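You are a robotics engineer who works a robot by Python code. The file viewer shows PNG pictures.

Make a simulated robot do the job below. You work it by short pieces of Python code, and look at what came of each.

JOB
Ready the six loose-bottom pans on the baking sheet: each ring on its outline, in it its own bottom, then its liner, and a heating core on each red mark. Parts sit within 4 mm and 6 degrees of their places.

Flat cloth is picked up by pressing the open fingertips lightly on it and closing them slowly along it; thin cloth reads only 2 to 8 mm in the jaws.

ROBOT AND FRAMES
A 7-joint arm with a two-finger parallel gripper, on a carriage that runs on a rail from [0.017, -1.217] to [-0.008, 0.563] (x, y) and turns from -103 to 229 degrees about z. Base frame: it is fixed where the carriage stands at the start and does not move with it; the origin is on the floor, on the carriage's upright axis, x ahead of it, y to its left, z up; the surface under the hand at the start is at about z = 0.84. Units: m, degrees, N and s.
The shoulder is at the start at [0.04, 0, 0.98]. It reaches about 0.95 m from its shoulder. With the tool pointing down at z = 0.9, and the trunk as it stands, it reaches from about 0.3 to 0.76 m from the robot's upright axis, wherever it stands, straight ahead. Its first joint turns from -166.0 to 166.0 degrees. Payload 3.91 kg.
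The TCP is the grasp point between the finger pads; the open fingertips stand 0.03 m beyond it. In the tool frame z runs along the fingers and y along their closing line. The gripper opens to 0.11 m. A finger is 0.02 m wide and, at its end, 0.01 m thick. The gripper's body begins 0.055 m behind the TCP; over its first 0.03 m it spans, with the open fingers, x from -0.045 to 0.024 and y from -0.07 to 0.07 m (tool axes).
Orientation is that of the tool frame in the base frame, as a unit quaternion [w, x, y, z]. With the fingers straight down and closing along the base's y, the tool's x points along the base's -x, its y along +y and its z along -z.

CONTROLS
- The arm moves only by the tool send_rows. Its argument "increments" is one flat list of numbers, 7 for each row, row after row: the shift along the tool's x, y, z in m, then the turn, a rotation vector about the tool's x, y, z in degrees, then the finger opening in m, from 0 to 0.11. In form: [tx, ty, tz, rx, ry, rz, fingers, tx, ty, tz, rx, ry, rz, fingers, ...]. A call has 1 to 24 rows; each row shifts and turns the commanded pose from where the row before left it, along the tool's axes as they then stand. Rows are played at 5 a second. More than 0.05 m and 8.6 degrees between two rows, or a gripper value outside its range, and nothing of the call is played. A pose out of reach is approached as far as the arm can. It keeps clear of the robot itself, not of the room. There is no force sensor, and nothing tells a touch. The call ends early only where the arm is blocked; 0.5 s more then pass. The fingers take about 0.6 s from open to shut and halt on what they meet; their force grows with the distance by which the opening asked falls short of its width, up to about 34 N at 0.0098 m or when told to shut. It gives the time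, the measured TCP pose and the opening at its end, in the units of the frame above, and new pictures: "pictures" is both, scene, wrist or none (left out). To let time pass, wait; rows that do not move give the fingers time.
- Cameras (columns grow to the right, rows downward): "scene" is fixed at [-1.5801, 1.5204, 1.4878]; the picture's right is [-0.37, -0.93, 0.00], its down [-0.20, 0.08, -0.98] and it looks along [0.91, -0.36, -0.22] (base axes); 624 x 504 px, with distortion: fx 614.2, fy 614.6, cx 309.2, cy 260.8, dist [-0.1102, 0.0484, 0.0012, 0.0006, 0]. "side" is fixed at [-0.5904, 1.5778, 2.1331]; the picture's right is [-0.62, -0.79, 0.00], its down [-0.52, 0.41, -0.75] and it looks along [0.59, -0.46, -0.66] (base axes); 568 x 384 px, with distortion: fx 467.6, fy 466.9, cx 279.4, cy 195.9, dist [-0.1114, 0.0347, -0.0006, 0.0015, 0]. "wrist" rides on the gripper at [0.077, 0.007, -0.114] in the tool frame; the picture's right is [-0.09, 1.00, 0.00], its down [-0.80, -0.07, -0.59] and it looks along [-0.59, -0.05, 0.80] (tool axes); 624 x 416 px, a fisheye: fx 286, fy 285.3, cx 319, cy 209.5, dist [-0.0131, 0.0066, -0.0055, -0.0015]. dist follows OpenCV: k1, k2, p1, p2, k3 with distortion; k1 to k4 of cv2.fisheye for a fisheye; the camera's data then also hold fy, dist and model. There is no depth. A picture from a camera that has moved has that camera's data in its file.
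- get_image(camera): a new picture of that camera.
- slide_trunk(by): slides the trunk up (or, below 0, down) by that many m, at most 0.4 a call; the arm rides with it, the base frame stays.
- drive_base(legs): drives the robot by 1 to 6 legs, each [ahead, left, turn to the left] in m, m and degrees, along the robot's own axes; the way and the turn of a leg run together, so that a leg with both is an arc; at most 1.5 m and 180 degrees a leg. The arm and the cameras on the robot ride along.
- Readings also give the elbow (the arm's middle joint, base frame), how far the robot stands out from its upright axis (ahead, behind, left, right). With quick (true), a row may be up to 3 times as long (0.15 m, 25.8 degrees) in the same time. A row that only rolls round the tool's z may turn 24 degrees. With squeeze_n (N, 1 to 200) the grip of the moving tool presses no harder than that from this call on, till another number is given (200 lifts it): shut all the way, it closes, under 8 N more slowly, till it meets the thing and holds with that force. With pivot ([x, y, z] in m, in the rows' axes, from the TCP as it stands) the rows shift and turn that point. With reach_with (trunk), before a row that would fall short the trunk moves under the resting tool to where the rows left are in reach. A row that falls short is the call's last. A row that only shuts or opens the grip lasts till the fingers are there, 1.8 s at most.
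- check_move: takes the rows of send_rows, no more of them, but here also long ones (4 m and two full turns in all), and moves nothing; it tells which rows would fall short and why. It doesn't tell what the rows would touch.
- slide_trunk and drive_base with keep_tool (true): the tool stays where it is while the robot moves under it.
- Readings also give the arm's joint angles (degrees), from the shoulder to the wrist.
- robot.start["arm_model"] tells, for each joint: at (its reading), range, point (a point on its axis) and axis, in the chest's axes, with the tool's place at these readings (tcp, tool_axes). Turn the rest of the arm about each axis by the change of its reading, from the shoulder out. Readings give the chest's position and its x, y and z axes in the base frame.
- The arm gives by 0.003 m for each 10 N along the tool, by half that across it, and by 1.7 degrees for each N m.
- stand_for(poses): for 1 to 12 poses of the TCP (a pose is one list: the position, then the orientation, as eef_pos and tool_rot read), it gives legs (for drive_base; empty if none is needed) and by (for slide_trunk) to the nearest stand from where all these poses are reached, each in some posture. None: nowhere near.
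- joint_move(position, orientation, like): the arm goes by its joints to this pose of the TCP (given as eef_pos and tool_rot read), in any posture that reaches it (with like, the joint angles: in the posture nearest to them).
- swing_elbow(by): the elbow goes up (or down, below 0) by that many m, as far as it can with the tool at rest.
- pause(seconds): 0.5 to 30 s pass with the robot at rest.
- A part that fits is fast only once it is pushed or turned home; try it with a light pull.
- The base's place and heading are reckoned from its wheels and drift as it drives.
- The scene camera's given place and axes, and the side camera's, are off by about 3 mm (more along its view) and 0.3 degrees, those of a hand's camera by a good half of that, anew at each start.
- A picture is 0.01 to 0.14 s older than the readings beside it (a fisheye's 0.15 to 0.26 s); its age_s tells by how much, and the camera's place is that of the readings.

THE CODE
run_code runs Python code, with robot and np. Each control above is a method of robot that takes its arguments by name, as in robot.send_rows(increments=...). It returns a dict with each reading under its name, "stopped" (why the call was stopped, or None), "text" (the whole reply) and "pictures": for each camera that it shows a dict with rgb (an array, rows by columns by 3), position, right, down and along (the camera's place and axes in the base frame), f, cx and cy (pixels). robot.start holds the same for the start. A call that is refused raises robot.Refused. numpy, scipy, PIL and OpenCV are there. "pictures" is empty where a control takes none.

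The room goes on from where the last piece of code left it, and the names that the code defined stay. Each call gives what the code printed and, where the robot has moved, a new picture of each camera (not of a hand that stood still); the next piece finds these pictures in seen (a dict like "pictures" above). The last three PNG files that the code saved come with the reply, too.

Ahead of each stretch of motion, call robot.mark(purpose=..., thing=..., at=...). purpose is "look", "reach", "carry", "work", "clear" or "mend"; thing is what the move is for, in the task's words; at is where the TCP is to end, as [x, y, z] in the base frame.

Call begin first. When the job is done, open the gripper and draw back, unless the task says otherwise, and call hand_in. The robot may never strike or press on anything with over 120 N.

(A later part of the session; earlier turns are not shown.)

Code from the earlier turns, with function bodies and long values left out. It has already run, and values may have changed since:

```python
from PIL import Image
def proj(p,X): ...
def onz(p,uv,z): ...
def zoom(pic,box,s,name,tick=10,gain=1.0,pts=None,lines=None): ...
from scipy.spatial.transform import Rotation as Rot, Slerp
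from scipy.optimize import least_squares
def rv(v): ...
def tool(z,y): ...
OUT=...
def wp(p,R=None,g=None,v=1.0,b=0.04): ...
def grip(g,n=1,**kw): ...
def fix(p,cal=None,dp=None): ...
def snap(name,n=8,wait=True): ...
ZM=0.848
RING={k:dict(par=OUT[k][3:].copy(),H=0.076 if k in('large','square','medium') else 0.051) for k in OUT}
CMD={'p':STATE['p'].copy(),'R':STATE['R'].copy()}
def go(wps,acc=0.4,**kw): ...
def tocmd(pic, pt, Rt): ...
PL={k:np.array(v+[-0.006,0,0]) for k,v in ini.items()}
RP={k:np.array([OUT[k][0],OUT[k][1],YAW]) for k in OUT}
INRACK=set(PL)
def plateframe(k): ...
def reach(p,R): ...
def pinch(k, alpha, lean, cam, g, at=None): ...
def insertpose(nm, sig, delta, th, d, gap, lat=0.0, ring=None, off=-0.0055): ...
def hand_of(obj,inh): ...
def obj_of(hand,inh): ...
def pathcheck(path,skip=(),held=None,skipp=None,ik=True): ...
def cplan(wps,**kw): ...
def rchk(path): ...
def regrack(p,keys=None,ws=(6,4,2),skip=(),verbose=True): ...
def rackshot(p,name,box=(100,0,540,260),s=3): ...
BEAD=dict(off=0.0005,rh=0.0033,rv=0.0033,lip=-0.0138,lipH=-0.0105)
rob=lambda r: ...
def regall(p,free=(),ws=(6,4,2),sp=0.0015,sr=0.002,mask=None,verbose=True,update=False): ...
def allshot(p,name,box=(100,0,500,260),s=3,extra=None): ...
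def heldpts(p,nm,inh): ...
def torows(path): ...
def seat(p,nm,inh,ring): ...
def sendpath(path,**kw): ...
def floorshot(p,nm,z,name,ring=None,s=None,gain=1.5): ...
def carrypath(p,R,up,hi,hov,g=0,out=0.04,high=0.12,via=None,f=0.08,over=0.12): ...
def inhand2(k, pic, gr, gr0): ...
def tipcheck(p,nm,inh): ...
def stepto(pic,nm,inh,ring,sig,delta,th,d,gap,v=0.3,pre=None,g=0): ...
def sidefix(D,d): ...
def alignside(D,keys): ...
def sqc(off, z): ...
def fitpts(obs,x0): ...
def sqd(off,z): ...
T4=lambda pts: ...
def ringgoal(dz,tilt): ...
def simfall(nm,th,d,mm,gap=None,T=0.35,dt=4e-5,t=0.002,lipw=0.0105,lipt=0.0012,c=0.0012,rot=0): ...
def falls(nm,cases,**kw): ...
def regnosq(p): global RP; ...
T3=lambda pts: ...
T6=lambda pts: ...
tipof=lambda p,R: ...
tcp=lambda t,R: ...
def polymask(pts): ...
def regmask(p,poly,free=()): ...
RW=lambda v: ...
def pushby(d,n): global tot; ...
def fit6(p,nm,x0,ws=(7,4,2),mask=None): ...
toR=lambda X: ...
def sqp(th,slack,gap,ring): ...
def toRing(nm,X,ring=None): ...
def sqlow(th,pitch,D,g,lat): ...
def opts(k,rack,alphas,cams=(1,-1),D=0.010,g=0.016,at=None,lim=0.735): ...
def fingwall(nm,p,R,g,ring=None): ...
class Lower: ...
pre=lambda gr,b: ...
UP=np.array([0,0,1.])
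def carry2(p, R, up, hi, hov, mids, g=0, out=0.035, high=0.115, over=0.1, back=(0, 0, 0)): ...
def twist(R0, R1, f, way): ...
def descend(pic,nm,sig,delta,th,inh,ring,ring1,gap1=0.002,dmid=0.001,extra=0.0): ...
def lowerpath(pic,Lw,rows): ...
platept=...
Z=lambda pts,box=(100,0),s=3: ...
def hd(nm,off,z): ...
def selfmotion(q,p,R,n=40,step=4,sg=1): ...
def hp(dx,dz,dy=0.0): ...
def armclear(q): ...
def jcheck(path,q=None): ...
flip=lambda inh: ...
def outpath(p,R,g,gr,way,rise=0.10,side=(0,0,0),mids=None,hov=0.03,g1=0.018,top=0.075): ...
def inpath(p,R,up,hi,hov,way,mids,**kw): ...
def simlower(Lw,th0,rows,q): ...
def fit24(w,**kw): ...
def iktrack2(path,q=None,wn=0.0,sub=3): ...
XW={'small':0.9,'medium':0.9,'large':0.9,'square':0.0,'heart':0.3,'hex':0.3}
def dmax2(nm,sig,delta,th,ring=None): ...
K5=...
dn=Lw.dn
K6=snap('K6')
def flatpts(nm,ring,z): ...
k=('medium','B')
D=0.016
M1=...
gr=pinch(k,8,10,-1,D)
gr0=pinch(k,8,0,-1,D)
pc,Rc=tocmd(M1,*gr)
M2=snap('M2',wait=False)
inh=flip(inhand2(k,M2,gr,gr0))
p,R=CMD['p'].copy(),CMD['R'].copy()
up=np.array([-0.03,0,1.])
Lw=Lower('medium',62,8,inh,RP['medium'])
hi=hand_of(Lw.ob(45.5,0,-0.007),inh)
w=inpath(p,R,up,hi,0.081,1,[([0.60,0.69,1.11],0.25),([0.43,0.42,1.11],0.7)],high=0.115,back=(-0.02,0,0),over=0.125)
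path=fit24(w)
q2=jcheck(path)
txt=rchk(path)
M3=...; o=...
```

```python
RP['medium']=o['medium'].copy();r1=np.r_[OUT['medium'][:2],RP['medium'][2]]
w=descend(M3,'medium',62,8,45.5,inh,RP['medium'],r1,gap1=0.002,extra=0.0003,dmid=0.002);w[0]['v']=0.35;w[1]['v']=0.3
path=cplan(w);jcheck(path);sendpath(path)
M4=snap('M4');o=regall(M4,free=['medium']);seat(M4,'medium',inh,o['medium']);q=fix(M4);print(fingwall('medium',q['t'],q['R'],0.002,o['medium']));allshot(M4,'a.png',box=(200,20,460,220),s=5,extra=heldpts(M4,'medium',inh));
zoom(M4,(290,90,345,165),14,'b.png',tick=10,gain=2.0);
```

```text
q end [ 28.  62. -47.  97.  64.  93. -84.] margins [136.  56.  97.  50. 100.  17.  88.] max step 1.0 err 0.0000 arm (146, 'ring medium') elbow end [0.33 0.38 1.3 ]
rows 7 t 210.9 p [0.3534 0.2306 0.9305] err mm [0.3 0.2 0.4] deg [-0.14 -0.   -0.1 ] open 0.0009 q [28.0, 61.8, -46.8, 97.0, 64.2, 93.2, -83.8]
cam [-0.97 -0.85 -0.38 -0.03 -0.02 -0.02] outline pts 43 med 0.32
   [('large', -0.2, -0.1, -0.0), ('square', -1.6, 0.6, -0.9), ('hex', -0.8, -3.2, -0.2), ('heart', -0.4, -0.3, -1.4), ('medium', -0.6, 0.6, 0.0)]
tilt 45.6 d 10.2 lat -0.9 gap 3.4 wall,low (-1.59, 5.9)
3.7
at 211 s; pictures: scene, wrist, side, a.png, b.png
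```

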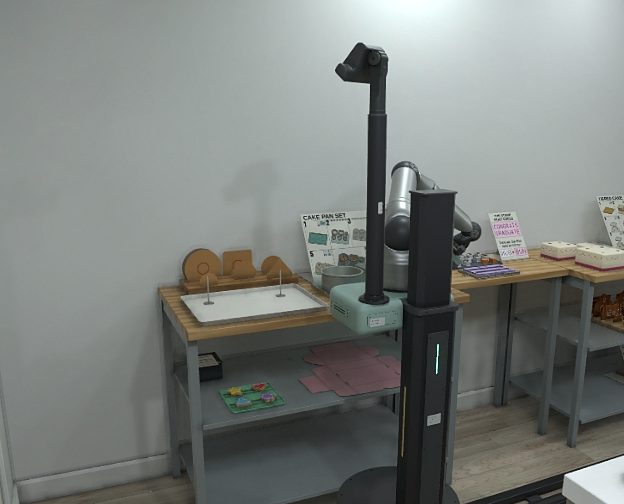

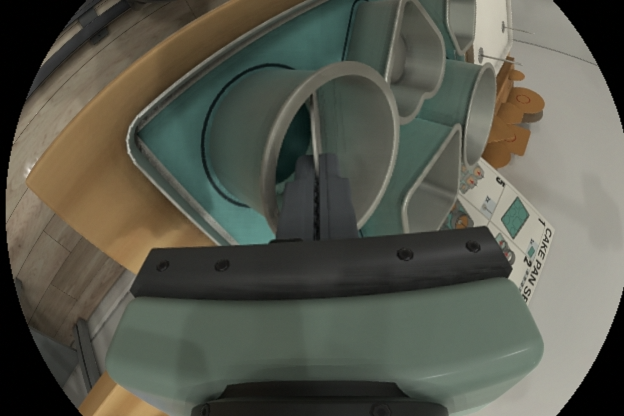

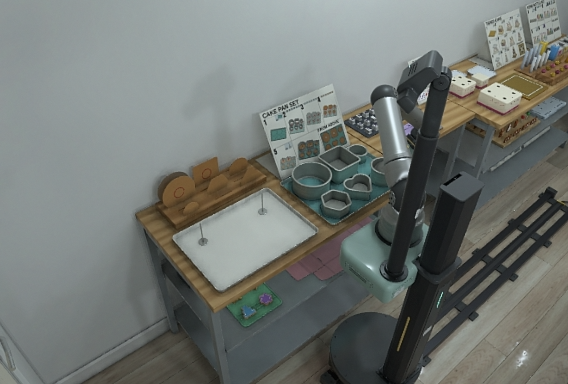

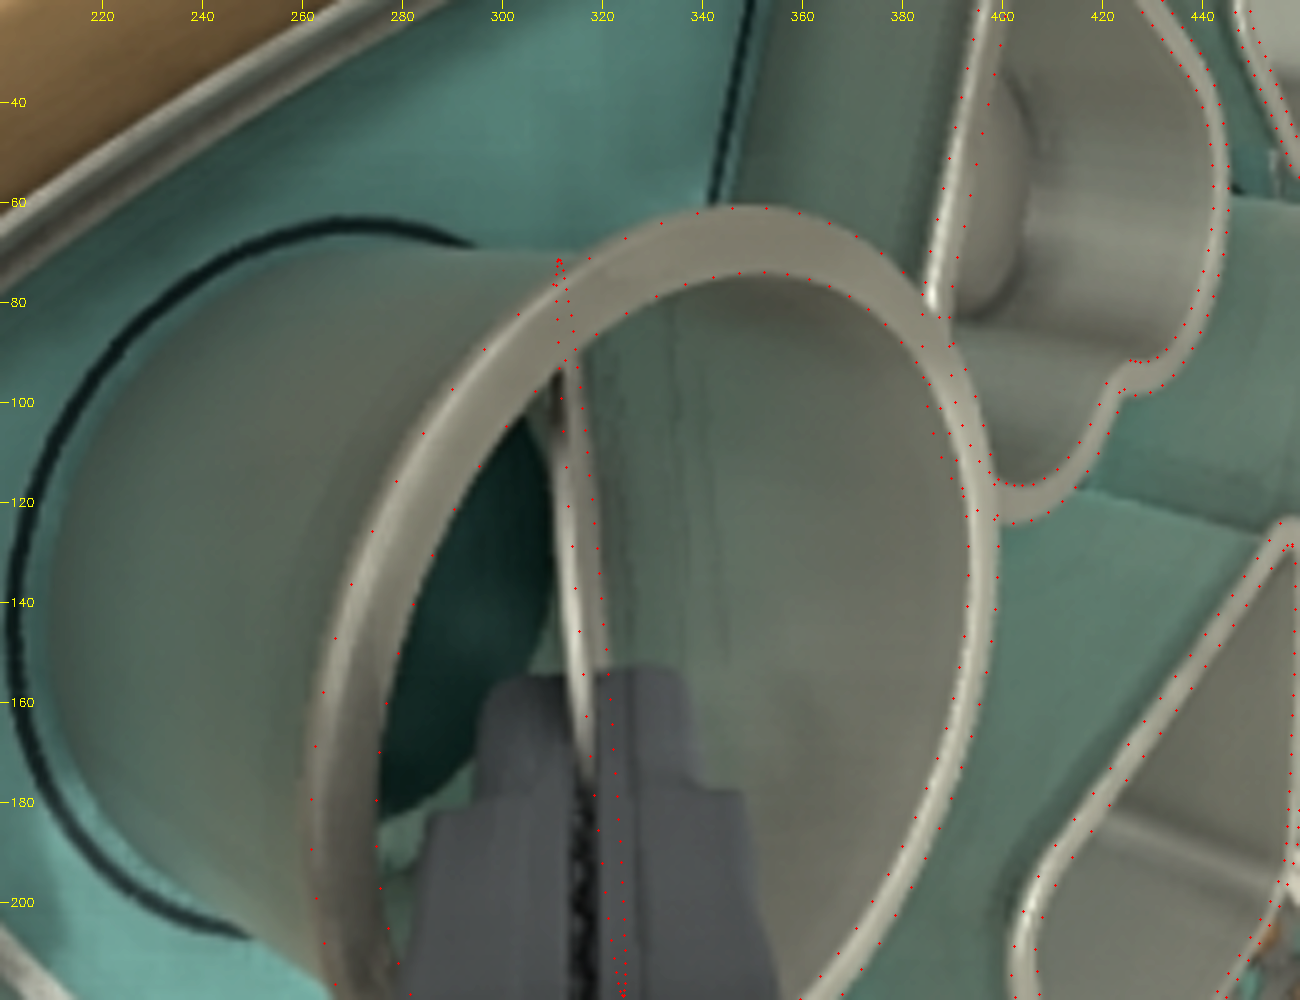

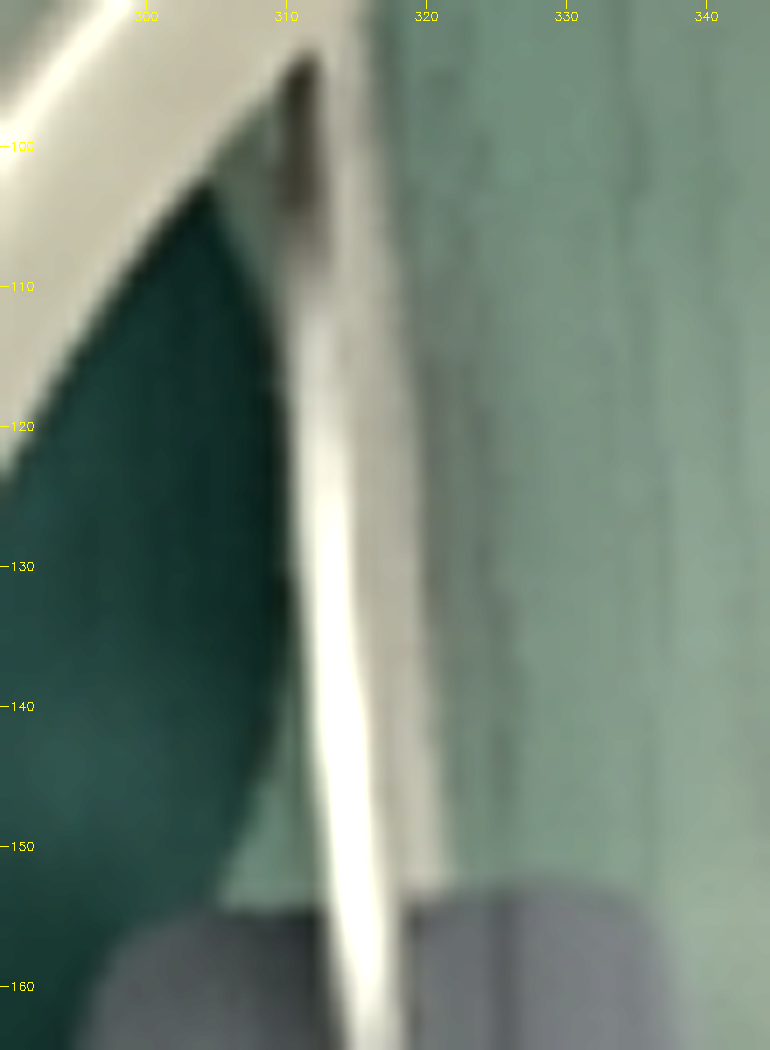

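```python
def lowerpath(pic,Lw,rows,th0,lead=0.002,loose=0.0006):
    path=[dict(p=CMD['p'].copy(),R=CMD['R'].copy(),g=0.0)];q=fix(pic);h0=Lw.pose(th0,th0,Lw.D0,0,1)
    e=(q['t']+0.02*q['R'][:,2])-(h0[0]+0.02*h0[1][:,2]);print('start offset mm',(e*1e3).round(1))
    if e[2]>0.0012: path.append(dict(p=CMD['p']-UP*e[2],R=CMD['R'].copy(),g=0.0));e[2]=0
    gp=0
    for i,r in enumerate(rows):
        r=list(r);g=r[3]
        if g>gp and i>0: r[3]=g-lead
        gp=g;h=Lw.pose(*r,push=-loose*min(1,i/4));pc,Rc=tocmd(pic,h[0]+e*max(0,1-(i+1)/4),h[1]);path.append(dict(p=pc,R=Rc,g=g))
    return path
RP['medium']=o['medium'].copy();Lw=Lower('medium',62,8,inh,RP['medium']);print(dmax2('medium',62,8,45.6),Lw.thmin(),Lw.D0)
rows=Lw.rows(45.6,34,0.011,g1=0.034);Lw.show(rows)
path=lowerpath(M4,Lw,rows,45.6);jcheck(path);txt=rchk(path);print(txt)
if txt.startswith('every'):
    robot.mark(purpose='carry',thing='medium bottom: let its top edge down in the ring',at=list(path[-1]['p']));sendpath(path)
    M5=snap('M5');o=regall(M5,free=['medium']);q=fix(M5);print(fingwall('medium',q['t'],q['R'],M5['open'],o['medium']))
    L1=Lower('medium',62,8,inh,o['medium']);print('offset',((q['t']-L1.pose(*rows[-1])[0])*1e3).round(1));allshot(M5,'a.png',box=(200,20,480,240),s=4,extra=platept('medium',L1.ob(34)));
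```

```text
0.009768315406304696 27.5 0.014605815724062284
[45.4 48.5 14.6  4.   0.9] wall 1.8 upper finger over plate 1.2 reach 0.541 [(57.1, 'table', 'finger')]
[44.6 53.9 14.5 10.   0.8] wall 2.5 upper finger over plate 5.5 reach 0.528 [(56.2, 'table', 'finger')]
[43.5 60.2 14.3 16.   0.7] wall 2.8 upper finger over plate 9.2 reach 0.514 [(54.9, 'table', 'finger')]
[42.1 66.5 14.  22.   0.5] wall 2.7 upper finger over plate 12.3 reach 0.499 [(53.7, 'table', 'finger')]
[40.6 72.9 13.5 28.   0.4] wall 2.7 upper finger over plate 14.4 reach 0.485 [(52.6, 'table', 'finger')]
[38.8 79.2 12.9 34.   0.2] wall 2.7 upper finger over plate 15.5 reach 0.472 [(51.6, 'table', 'finger')]
[37.  85.5 12.3 34.   0.1] wall 2.8 upper finger over plate 11.3 reach 0.461 [(49.2, 'sheet', 'finger')]
[35.  91.8 11.4 34.   0. ] wall 3.1 upper finger over plate 7.0 reach 0.451 [(46.6, 'sheet', 'finger')]
[34. 95. 11. 34.  0.] wall 3.3 upper finger over plate 4.9 reach 0.447 [(44.5, 'table', 'finger')]
start offset mm [0.9 0.2 3.2]
   q end [ -6.  59. -63. 118.  69.  50. -78.] margins [136.  56.  84.  29.  95.  22.  88.] max step 6.0 err 0.0002 arm (144, 'ring medium') elbow end [0.37 0.57 1.32]
every row is in reach
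rows 10 t 214.5 p [0.3575 0.2493 0.915 ] err mm [-1.3  0.6 -2. ] deg [ 0.1  -0.28 -0.01] open 0.0338 q [-6.2, 59.7, -63.8, 118.1, 70.0, 50.3, -78.3]
cam [ 0.92  0.13 -0.71 -0.2   0.04 -0.04] outline pts 56 med 0.29
   [('large', 0.3, -0.0, 0.0), ('square', -0.9, 1.0, -1.0), ('heart', 0.3, -0.3, -1.5), ('medium', -0.8, -2.7, 0.0)]
8.7
offset [0.2 6.1 0.6]
at 215 s; pictures: scene, wrist, side, a.png
```

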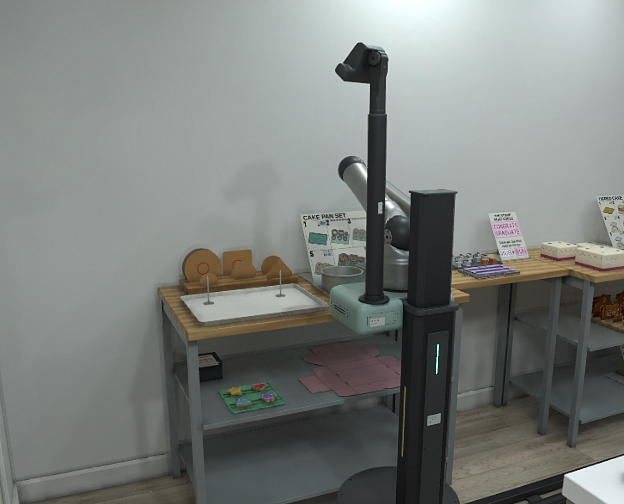

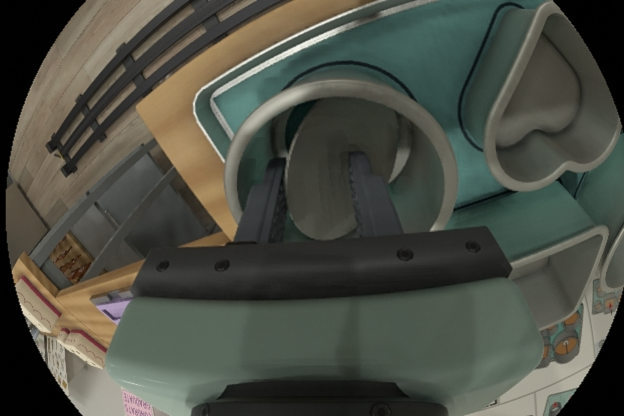

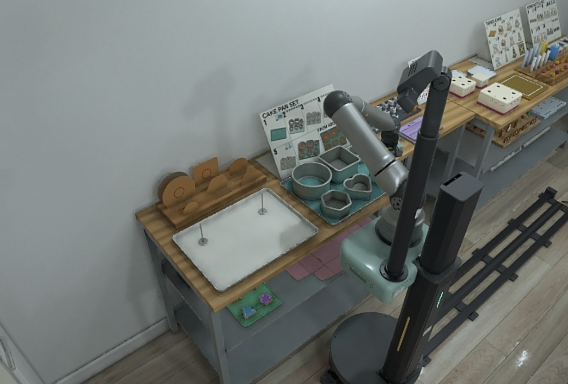

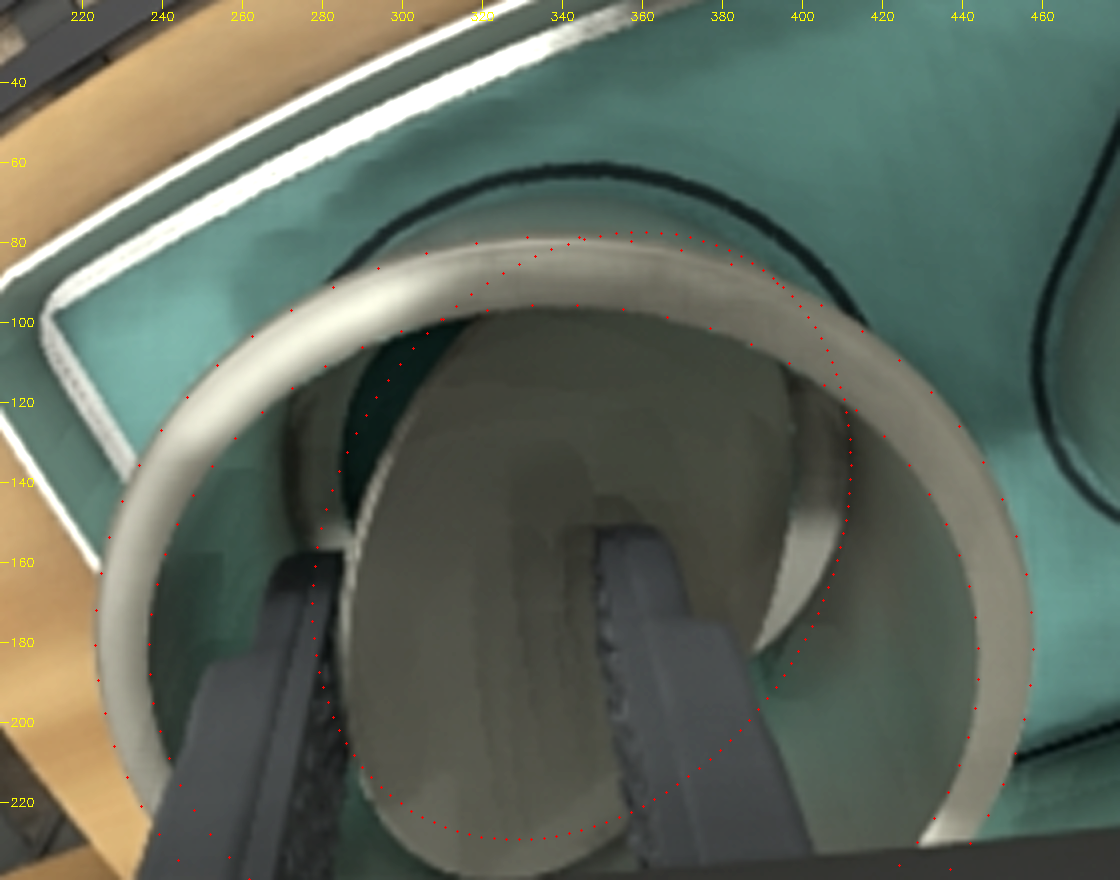

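```python
x=fit6(M5,'medium',np.r_[o['medium'][:2],ZM,0,0,o['medium'][2]],ws=(4,3,2))
zoom(M5,(250,80,430,245),7,'a.png',tick=10,gain=2.2)
zoom(M5,(200,40,480,245),4,'b.png',tick=10,gain=1.6,pts=M5['fit6']);
```

```text
ring [0.3629 0.2603 0.841 ] [0.13 0.16 0.92] n 86 med 0.56 corner z [np.float64(0.2), np.float64(0.5), np.float64(-0.1), np.float64(0.2)]
at 215 s; pictures: a.png, b.png
```

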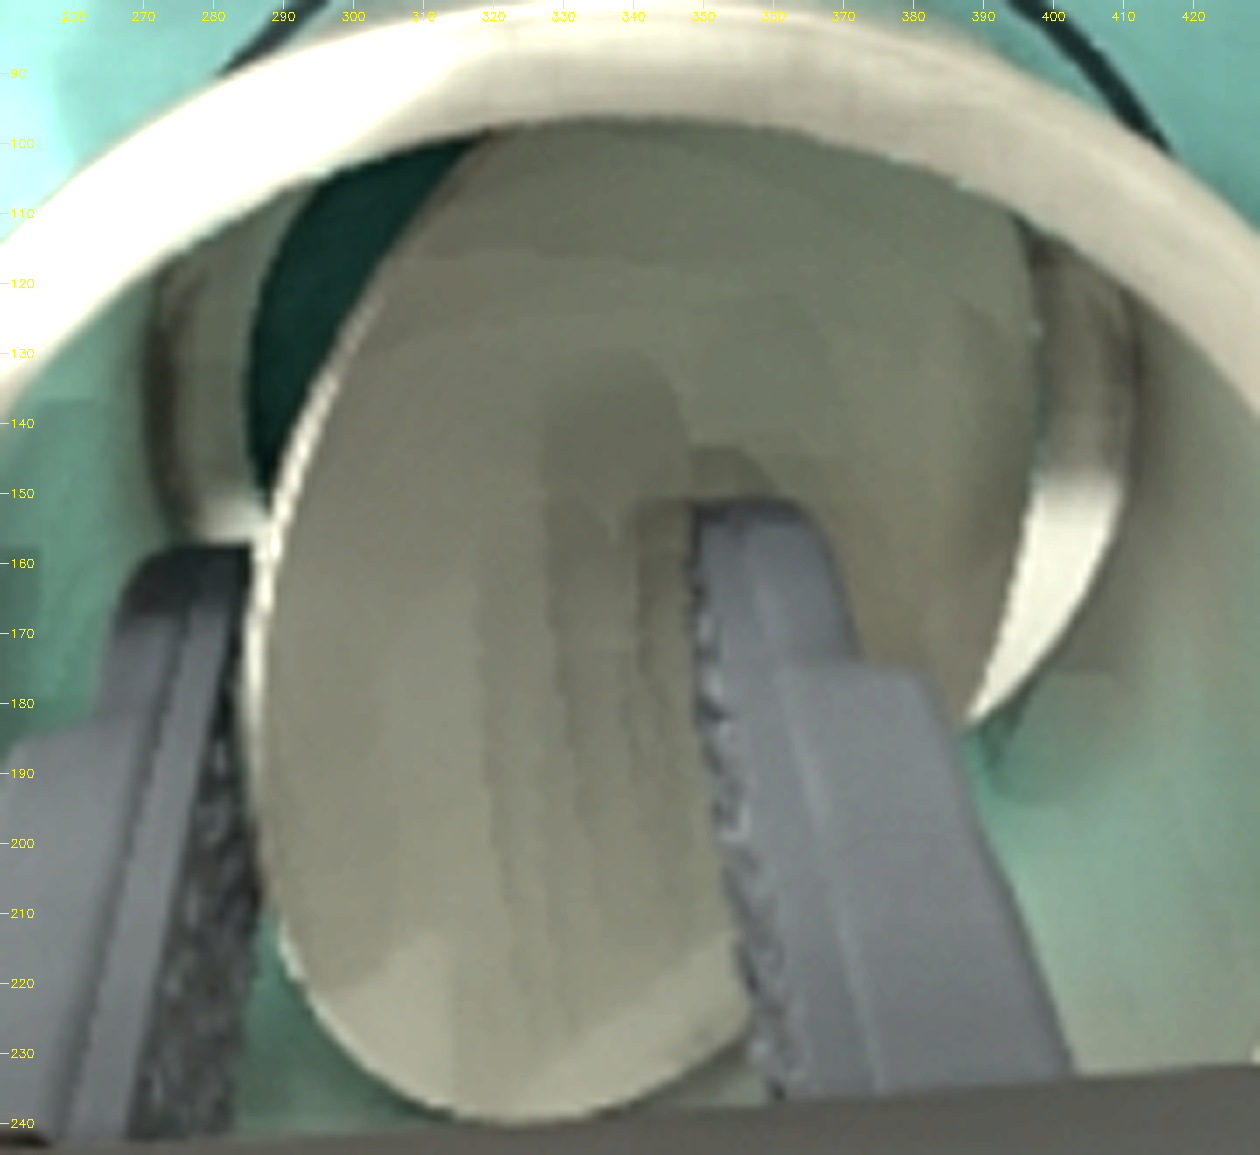

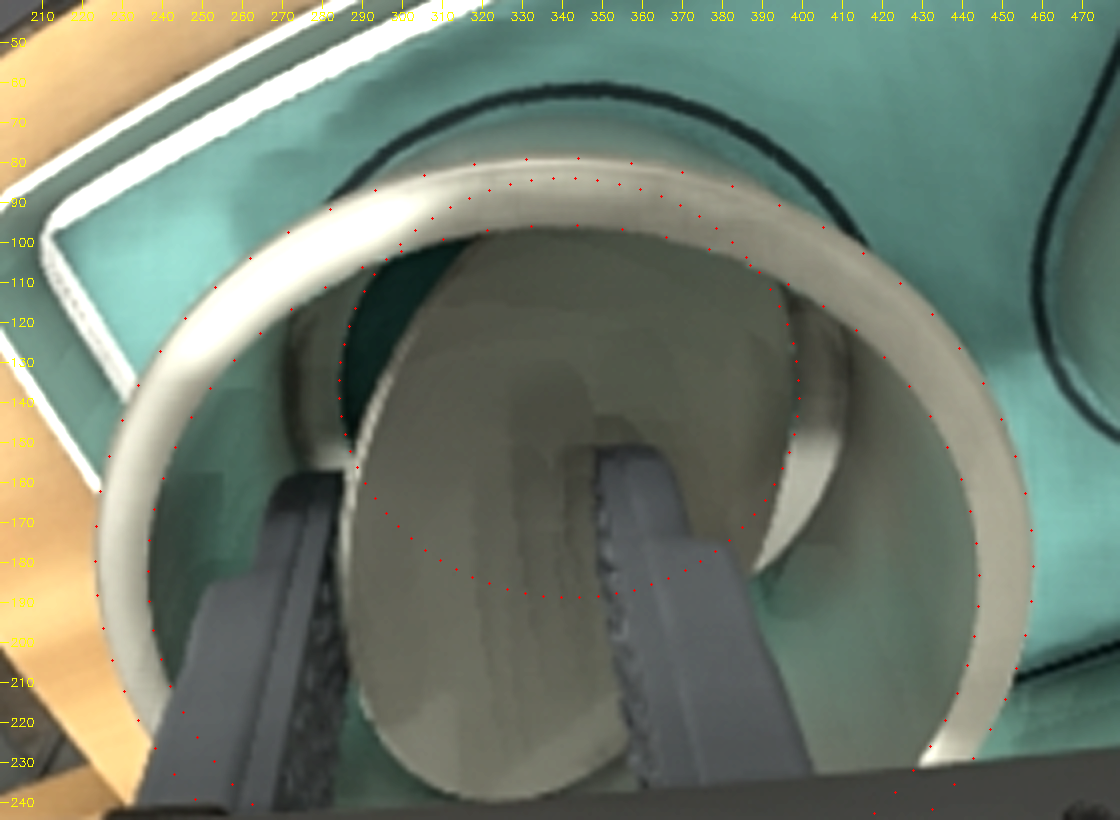

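```python
q=fix(M5);RP['medium']=ring=o['medium'].copy()
def fitdisc(q,pts,ob,Rr_,freeR=False):
    a=np.linspace(0,2*np.pi,1500);C=np.c_[np.cos(a),np.sin(a),0*a];pts=np.array(pts,float)
    def un(x): return ob[0]+x[:3],rv(ob[1]@np.r_[x[3:5],0])@ob[1]
    def res(x):
        c,Rm=un(x);uv=proj(q,c+(C*(Rr_+x[5])+[0,0,0.001])@Rm.T);d=np.linalg.norm(uv[None]-pts[:,None],axis=2).min(1);return np.r_[d,x[5]/(0.001 if freeR else 1e-5)]
    s=least_squares(res,np.zeros(6),x_scale=[0.002]*3+[0.03]*2+[0.001],loss='soft_l1');print('res',s.fun.round(1));return un(s.x),Rr_+s.x[5]
def discinfo(nm,ob,Rr_,ring):
    c,Rm=ob;n=Rm[:,2];th=np.arccos(n[2]);dn=np.r_[n[:2],0]/np.hypot(*n[:2]);dd=dn*np.cos(th)-UP*np.sin(th);low=c+dd*Rr_-n*0.001;top=c-dd*Rr_-n*0.001
    print('tilt %.1f dir %.1f'%(np.degrees(th),np.degrees(np.arctan2(dn[1],dn[0]))),'centre',toRing(nm,c,ring).round(4),'low r %.4f z %.4f'%(np.hypot(*(low[:2]-ring[:2])),low[2]-ZM),'top r %.4f z %.4f'%(np.hypot(*(top[:2]-ring[:2])),top[2]-ZM));return top,dn,np.degrees(th)
Z7=lambda pts:Z(pts,(250,80),7)
pts=Z7([(490,142),(400,262),(345,360),(298,480),(268,620),(262,780),(268,880),(300,975),(385,1078),(510,1120),(650,1096),(745,1040),(1012,215),(1033,340),(1029,480),(1008,610),(972,718)])
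ob,Rf=fitdisc(q,pts,insertpose('medium',62,8,44,0.006,-0.001),0.0495);top,dnp,thp=discinfo('medium',ob,Rf,ring)
print('top in tool',(q['R'].T@(top-q['t'])).round(4),'lip r',RING['medium']['par'][0]+BEAD['lip'])
a=np.linspace(0,2*np.pi,90);zoom(M5,(250,80,430,245),5,'a.png',tick=10,gain=2.0,pts=proj(q,ob[0]+np.c_[np.cos(a)*Rf,np.sin(a)*Rf,0*a+0.001]@ob[1].T));
print([np.round(toRing('medium',w_['p']+w_['R']@[0,-w_['g']/2-0.01,0.03]),4).tolist() for w_ in path])
```

```text
res [ 0.3  0.2  0.1  0.1  0.3  0.5  0.6  0.7  0.1  0.9  0.   0.5  0.2  0.3  0.4  0.1  0.2 -0. ]
tilt 48.6 dir 71.1 centre [0.0023 0.0058 0.0368] low r 0.0382 z -0.0010 top r 0.0272 z 0.0732
top in tool [-0.0021 -0.017   0.0037] lip r 0.04078592099303085
[[-0.0056, -0.0166, 0.061], [-0.0056, -0.0166, 0.0577], [-0.0064, -0.0183, 0.0566], [-0.0077, -0.0214, 0.0551], [-0.009, -0.0244, 0.0539], [-0.0104, -0.0275, 0.0528], [-0.0115, -0.0306, 0.0517], [-0.0125, -0.0335, 0.0508], [-0.0132, -0.0354, 0.05], [-0.0141, -0.0379, 0.049], [-0.0145, -0.0391, 0.0486]]
at 215 s; pictures: a.png
```

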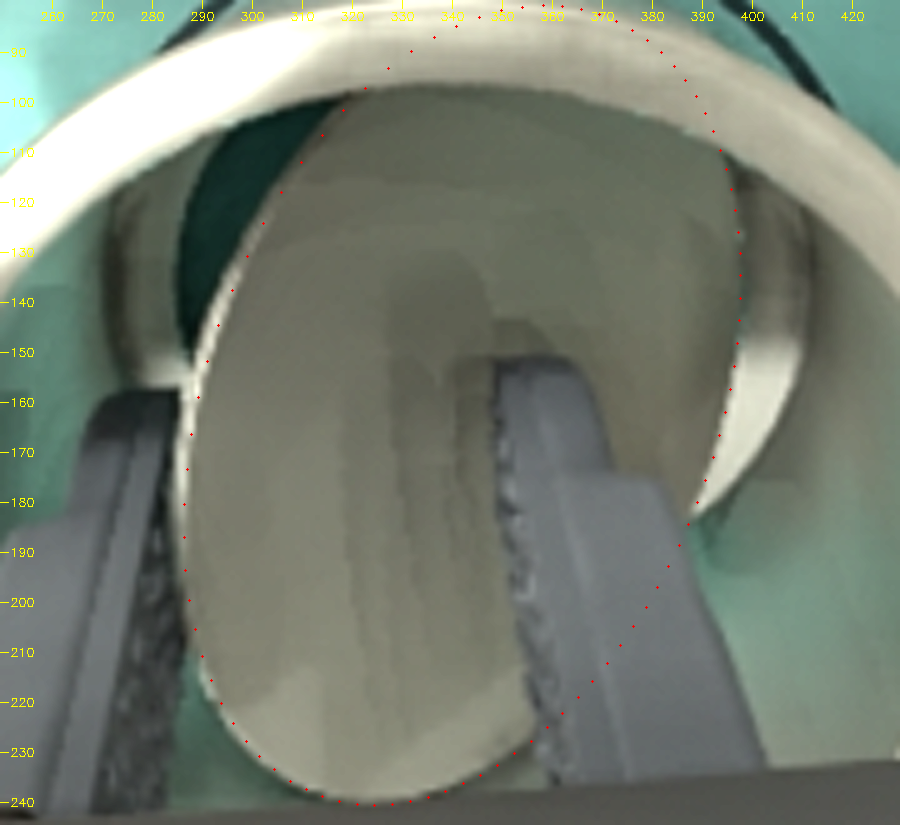

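```python
obM,topM,dnM,thM=ob,top,dnp,thp
zoom(K5,(270,90,420,220),8,'a.png',tick=10,gain=2.6)
zoom(K6,(270,90,420,220),8,'b.png',tick=10,gain=2.6);
```

```text
at 215 s; pictures: a.png, b.png
```

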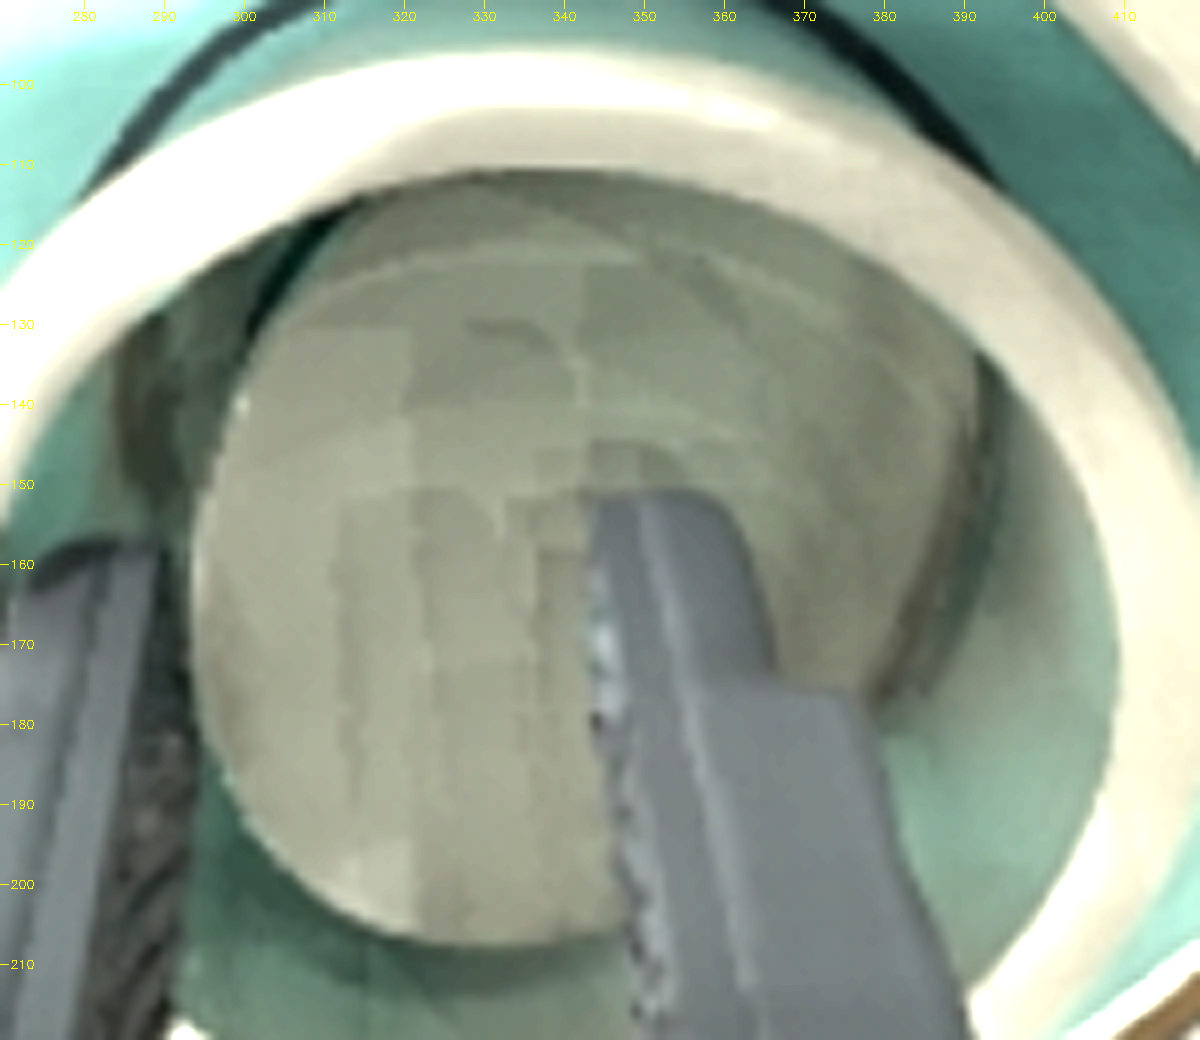

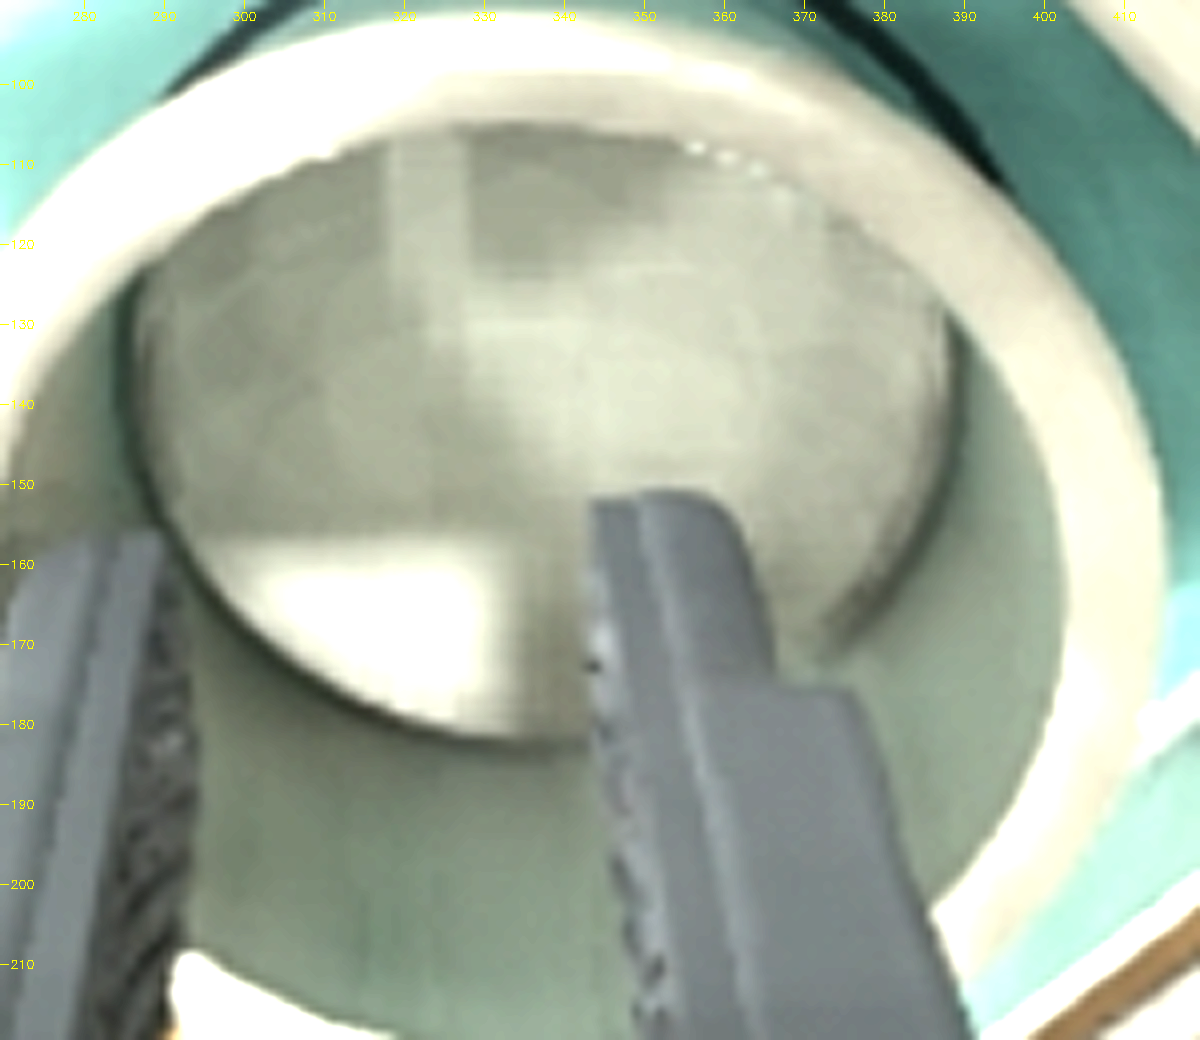

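```python
Z8=lambda pts:np.array(Z(pts,(270,90),8))
def circ(P): 
    A=np.c_[2*P[:,:2],np.ones(len(P))];s=np.linalg.lstsq(A,(P[:,:2]**2).sum(1),rcond=None)[0];return s[:2],np.sqrt(s[2]+s[:2]@s[:2])
q6=fix(K6);rg=K6['rings']['small']
c_,r_=circ(onz(q6,Z8([(137,320),(141,430),(178,535),(260,637),(400,715),(530,735),(862,622),(925,505),(948,400),(945,330)]),ZM+0.0033));print('plate',(c_-rg[:2]).round(4),r_)
c_,r_=circ(onz(q6,Z8([(112,320),(118,440),(160,540),(250,655),(395,737),(530,758),(872,637),(940,512),(967,400),(966,330)]),ZM+0.0025));print('wall',(c_-rg[:2]).round(4),r_,RING['small']['par'])
q5=fix(K5);rg=K5['rings']['small']
ob,Rf=fitdisc(q5,Z8([(345,215),(290,290),(243,385),(205,490),(190,600),(197,700),(240,810),(330,900),(480,945),(600,935),(978,380),(972,490),(940,600),(895,690)]),insertpose('small',5,40,34,0.006,0,ring=rg),0.0363);discinfo('small',ob,Rf,rg)
ob,Rf=fitdisc(q,pts,obM,0.0492);discinfo('medium',ob,Rf,ring);obM=ob
```

```text
plate [ 0.0005 -0.0006] 0.036351516414108505
wall [ 0.0008 -0.0012] 0.038442045663190066 [0.0427]
res [0.3 0.1 0.6 0.2 0.1 0.4 0.4 0.1 0.4 0.5 0.2 0.1 0.1 0.1 0. ]
tilt 34.4 dir 46.7 centre [0.0024 0.0044 0.0238] low r 0.0342 z 0.0025 top r 0.0257 z 0.0435
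res [0.3 0.2 0.  0.1 0.3 0.5 0.6 0.6 0.1 0.9 0.  0.5 0.2 0.3 0.4 0.2 0.2 0. ]
tilt 48.6 dir 71.0 centre [0.0018 0.006  0.0378] low r 0.0380 z 0.0002 top r 0.0270 z 0.0741
at 215 s; pictures: none, as the robot has not moved
```

```python
q4=fix(M4);rg=M4['rings']['medium'];c,Rm=obj_of((q4['t'],q4['R']),inh);a=np.linspace(0,2*np.pi,300);C=np.c_[np.cos(a),np.sin(a),0*a]
lipc=C*0.0408+np.r_[rg[:2],ZM+0.0013];wallc=C*0.0513+np.r_[rg[:2],ZM+0.0013]
im=zoom(M4,(285,85,345,165),12,None,tick=10,gain=2.0,pts=proj(q4,np.vstack([lipc,wallc,c+(C*0.0492+[0,0,0.001])@Rm.T,c+(C*0.0492-[0,0,0.001])@Rm.T])))
Image.fromarray(np.hstack([im,zoom(M4,(285,85,345,165),12,None,tick=10,gain=2.6)])).save('a.png')
```

```text
at 215 s; pictures: a.png
```

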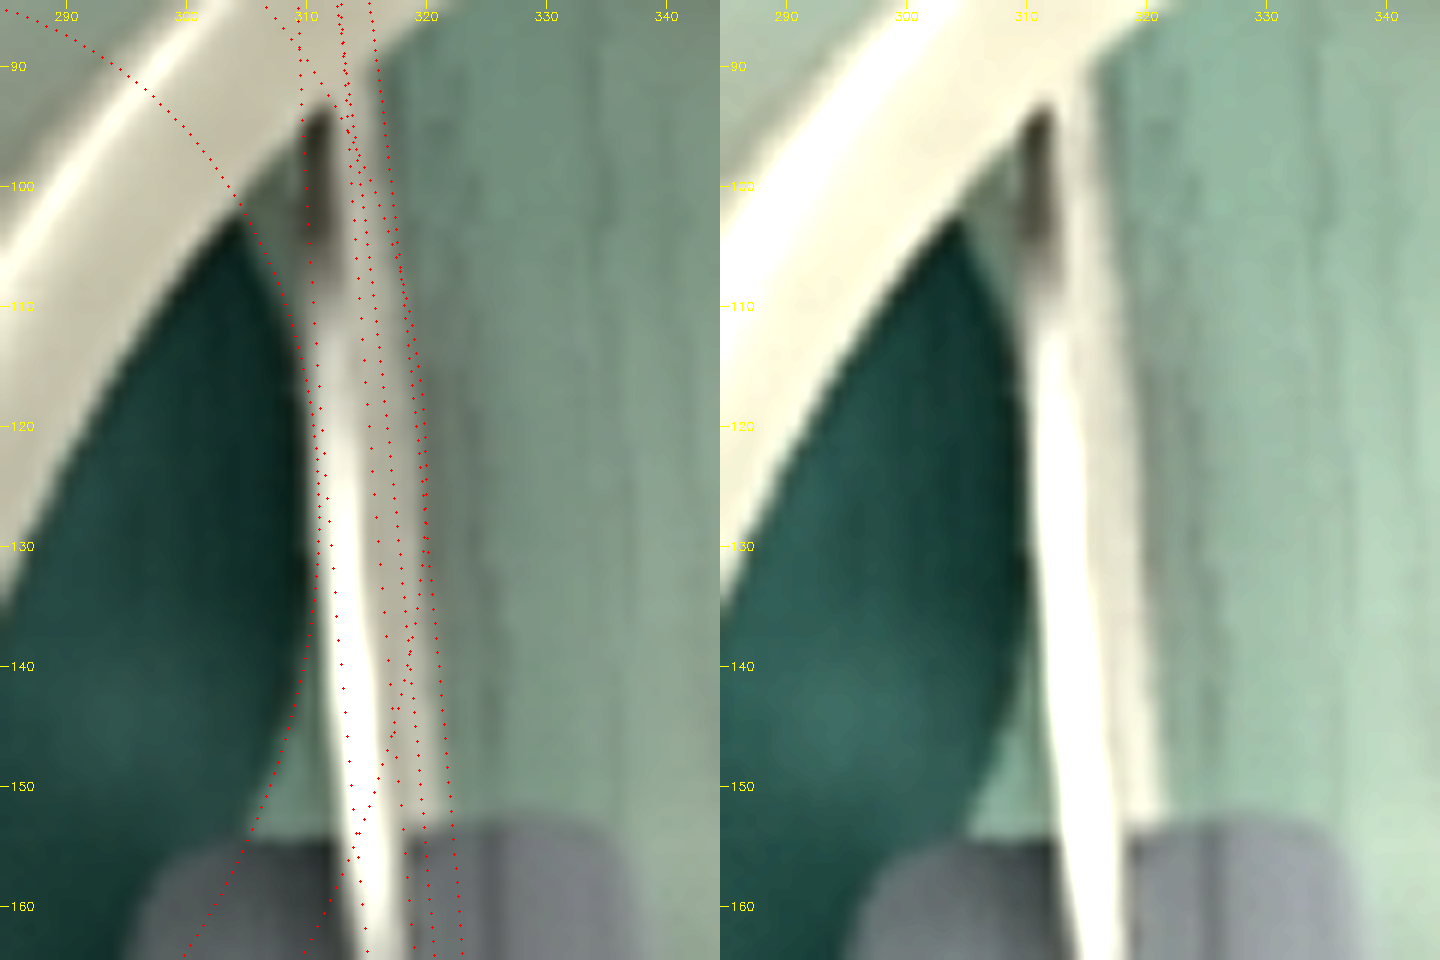

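```python
POFF=-0.0063;XW={k_:0.0 for k_ in XW};insertpose.__defaults__=(0.0,None,POFF)
RM=RING['medium']['par'][0]+POFF
c,Rm=obM;n=Rm[:,2];th=np.arccos(n[2]);dn=np.r_[n[:2],0]/np.hypot(*n[:2]);lowM=c+(dn*np.cos(th)-UP*np.sin(th))*RM-n*0.001;axM=np.cross(UP,dn)
def lean_pose(th,pitch,D,gc):
    t,pp=np.radians([th,pitch]);A=lowM+2*RM*(-dn*np.cos(t)+UP*np.sin(t));nu=dn*np.sin(pp)+UP*np.cos(pp);R=tool(dn*np.cos(pp)-UP*np.sin(pp),nu)
    return A-R@[0,-max(gc,0.002)/2,0.03-D],R
q=fix(M5);print((lean_pose(48.6,95,0.0265,0.034)[0]-q['t'])*1e3)
rows=[(48.6,92,25,34,34),(48.7,85.5,22.5,32,30),(49.2,78,19.5,27,24),(50.2,70.5,16.5,21,18),(51.5,63,14,15,12),(52.6,56.5,12.5,8,8),(53,53,12,2,8)]
e=q['t']-lean_pose(48.6,95,0.0265,0.034)[0]
path=[dict(p=CMD['p'].copy(),R=CMD['R'].copy(),g=0.034)]
for i,(th_,pi_,D_,gc,g) in enumerate(rows):
    h=lean_pose(th_,pi_,D_/1e3,gc/1e3);h=(h[0]+e*max(0,1-(i+1)/3),h[1]);gm=np.radians(pi_-th_);print(th_,pi_,'need %.1f'%(D_*np.tan(gm)+2/np.cos(gm)),g,'wall',fingwall('medium',*h,g/1e3),'late',fingwall('medium',*h,(rows[i-1][4] if i else 34)/1e3))
    pc,Rc=tocmd(M5,*h);path.append(dict(p=pc,R=Rc,g=g/1e3))
jcheck(path);print(rchk(path))
```

```text
[ 1.3862 -0.3926  0.6156]
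48.6 92 need 26.4 34 wall 8.8 late 8.8
48.7 85.5 need 19.3 30 wall 9.8 late 8.0
49.2 78 need 13.0 24 wall 10.8 late 8.1
50.2 70.5 need 8.2 18 wall 11.6 late 8.9
51.5 63 need 4.9 12 wall 12.4 late 9.7
52.6 56.5 need 2.9 8 wall 11.2 late 9.3
53 53 need 2.0 8 wall 7.9 late 7.9
   q end [ 23.  60. -50. 100.  64.  88. -83.] margins [141.  58.  84.  30.  95.  27.  89.] max step 7.0 err 0.0002 arm (152, 'ring medium') elbow end [0.33 0.4  1.31]
every row is in reach
at 215 s; pictures: scene, wrist, side
```

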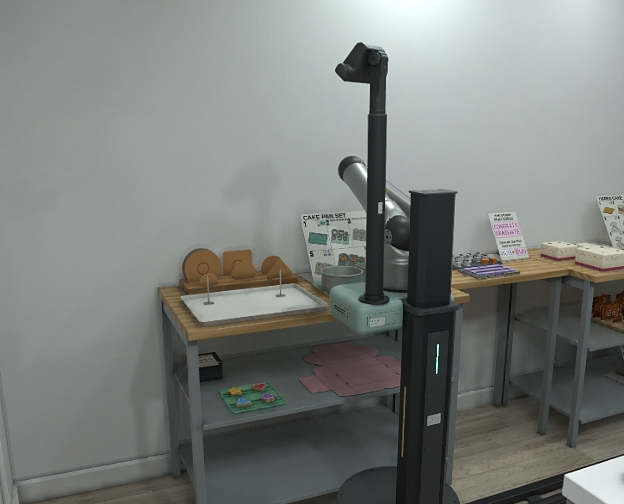

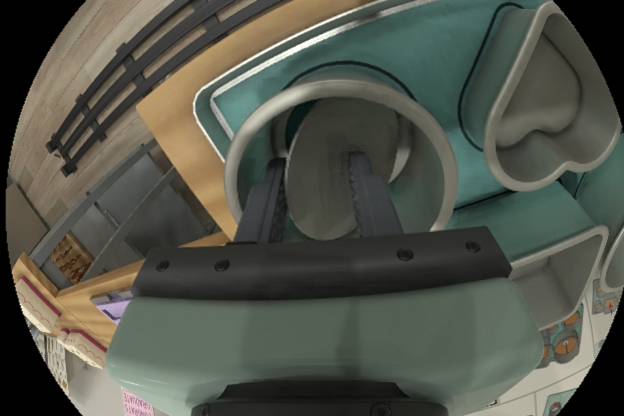

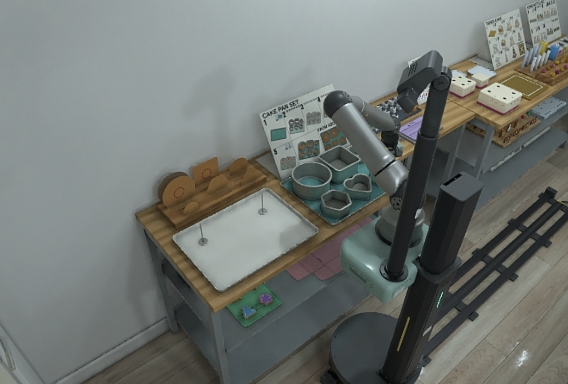

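```python
rows=[(48.6,92,25,34,34),(48.6,85.3,22.5,32,30),(48.9,77.6,19.5,27,24),(49.5,69.9,16.5,21,18),(50.4,62.2,14.3,15,12),(51.2,55.4,13,8,8),(51.5,51.5,12.5,2,8)]
path=[dict(p=CMD['p'].copy(),R=CMD['R'].copy(),g=0.034)]
for i,(th_,pi_,D_,gc,g) in enumerate(rows):
    h=lean_pose(th_,pi_,D_/1e3,gc/1e3);pc,Rc=tocmd(M5,h[0]+e*max(0,1-(i+1)/3),h[1]);path.append(dict(p=pc,R=Rc,g=g/1e3))
robot.mark(purpose='mend',thing='medium bottom: pinch it anew, its low edge is off the lip',at=list(path[-1]['p']));sendpath(path);grip(0.0)
M6=snap('M6',wait=False);o=regall(M6,free=['medium']);q=fix(M6);ring=o['medium'].copy()
print('hand vs plan',((q['t']-h[0])*1e3).round(1),np.degrees(Rot.from_matrix(q['R']@h[1].T).as_rotvec()).round(2))
# in-hand: centre on the tool axis (lateral from the ring), low edge on the sheet
n=q['R'][:,1];z=q['R'][:,2];thn=np.arccos(n[2]);s_=(ZM+RM*np.sin(thn)+0.001*n[2]-q['t'][2])/z[2];c=q['t']+z*s_
dn6=np.r_[n[:2],0]/np.hypot(*n[:2]);ax6=np.cross(UP,dn6);print('lat',(c-np.r_[ring[:2],0])@ax6,'plate lat before',(obM[0]-np.r_[RP['medium'][:2],0])@ax6)
c=c-ax6*((c-np.r_[ring[:2],0])@ax6-(obM[0]-np.r_[RP['medium'][:2],0])@ax6)
inh6=(q['R'].T@(c-q['t']),inh[1]);print(inh6[0],'D',0.03-inh6[0][2]+RM);discinfo('medium',obj_of((q['t'],q['R']),inh6),RM,ring);RP['medium']=ring.copy()
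def lipshot(p,nm,inh,ring,name,box=(280,60,350,170),s=9):
    q=fix(p);c,Rm=obj_of((q['t'],q['R']),inh);a=np.linspace(0,2*np.pi,240);C=np.c_[np.cos(a),np.sin(a),0*a];R0=RING[nm]['par'][0]
    pts=proj(q,np.vstack([C*(R0+BEAD['lip'])+np.r_[ring[:2],ZM+0.0013],c+(C*(R0+POFF)+[0,0,0.001])@Rm.T,c+(C*(R0+POFF)-[0,0,0.001])@Rm.T]))
    Image.fromarray(np.hstack([zoom(p,box,s,None,tick=10,gain=2.0,pts=pts),zoom(p,box,s,None,tick=10,gain=2.0)])).save(name)
lipshot(M6,'medium',inh6,ring,'a.png')
```

```text
rows 7 t 216.7 p [0.3519 0.2265 0.9313] err mm [-0.3  0.3 -1.4] deg [0.09 0.26 0.16] open 0.0074 q [24.8, 60.8, -49.4, 98.7, 63.9, 89.0, -83.7]
grip 0.0 -> 0.0006 t 217.3 p [0.3517 0.2269 0.9315] None
cam [-0.44  0.42 -0.84 -0.12  0.05 -0.1 ] outline pts 40 med 0.31
   [('large', -0.3, -0.0, -0.0), ('square', -1.6, 0.8, -1.0), ('hex', -0.9, -3.2, -0.2), ('heart', -0.4, -0.2, -1.4), ('medium', -0.4, -1.4, 0.0)]
hand vs plan [ 0.  -1.8 -1.3] [0.18 0.14 0.3 ]
lat 0.00016050819073217565 plate lat before 0.00036285603766295755
[0.0002 0.     0.0655] D 0.01376111266907231
tilt 51.4 dir 71.2 centre [0.0012 0.0044 0.0391] low r 0.0345 z 0.0000 top r 0.0270 z 0.0770
at 217 s; pictures: scene, wrist, side, a.png
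```

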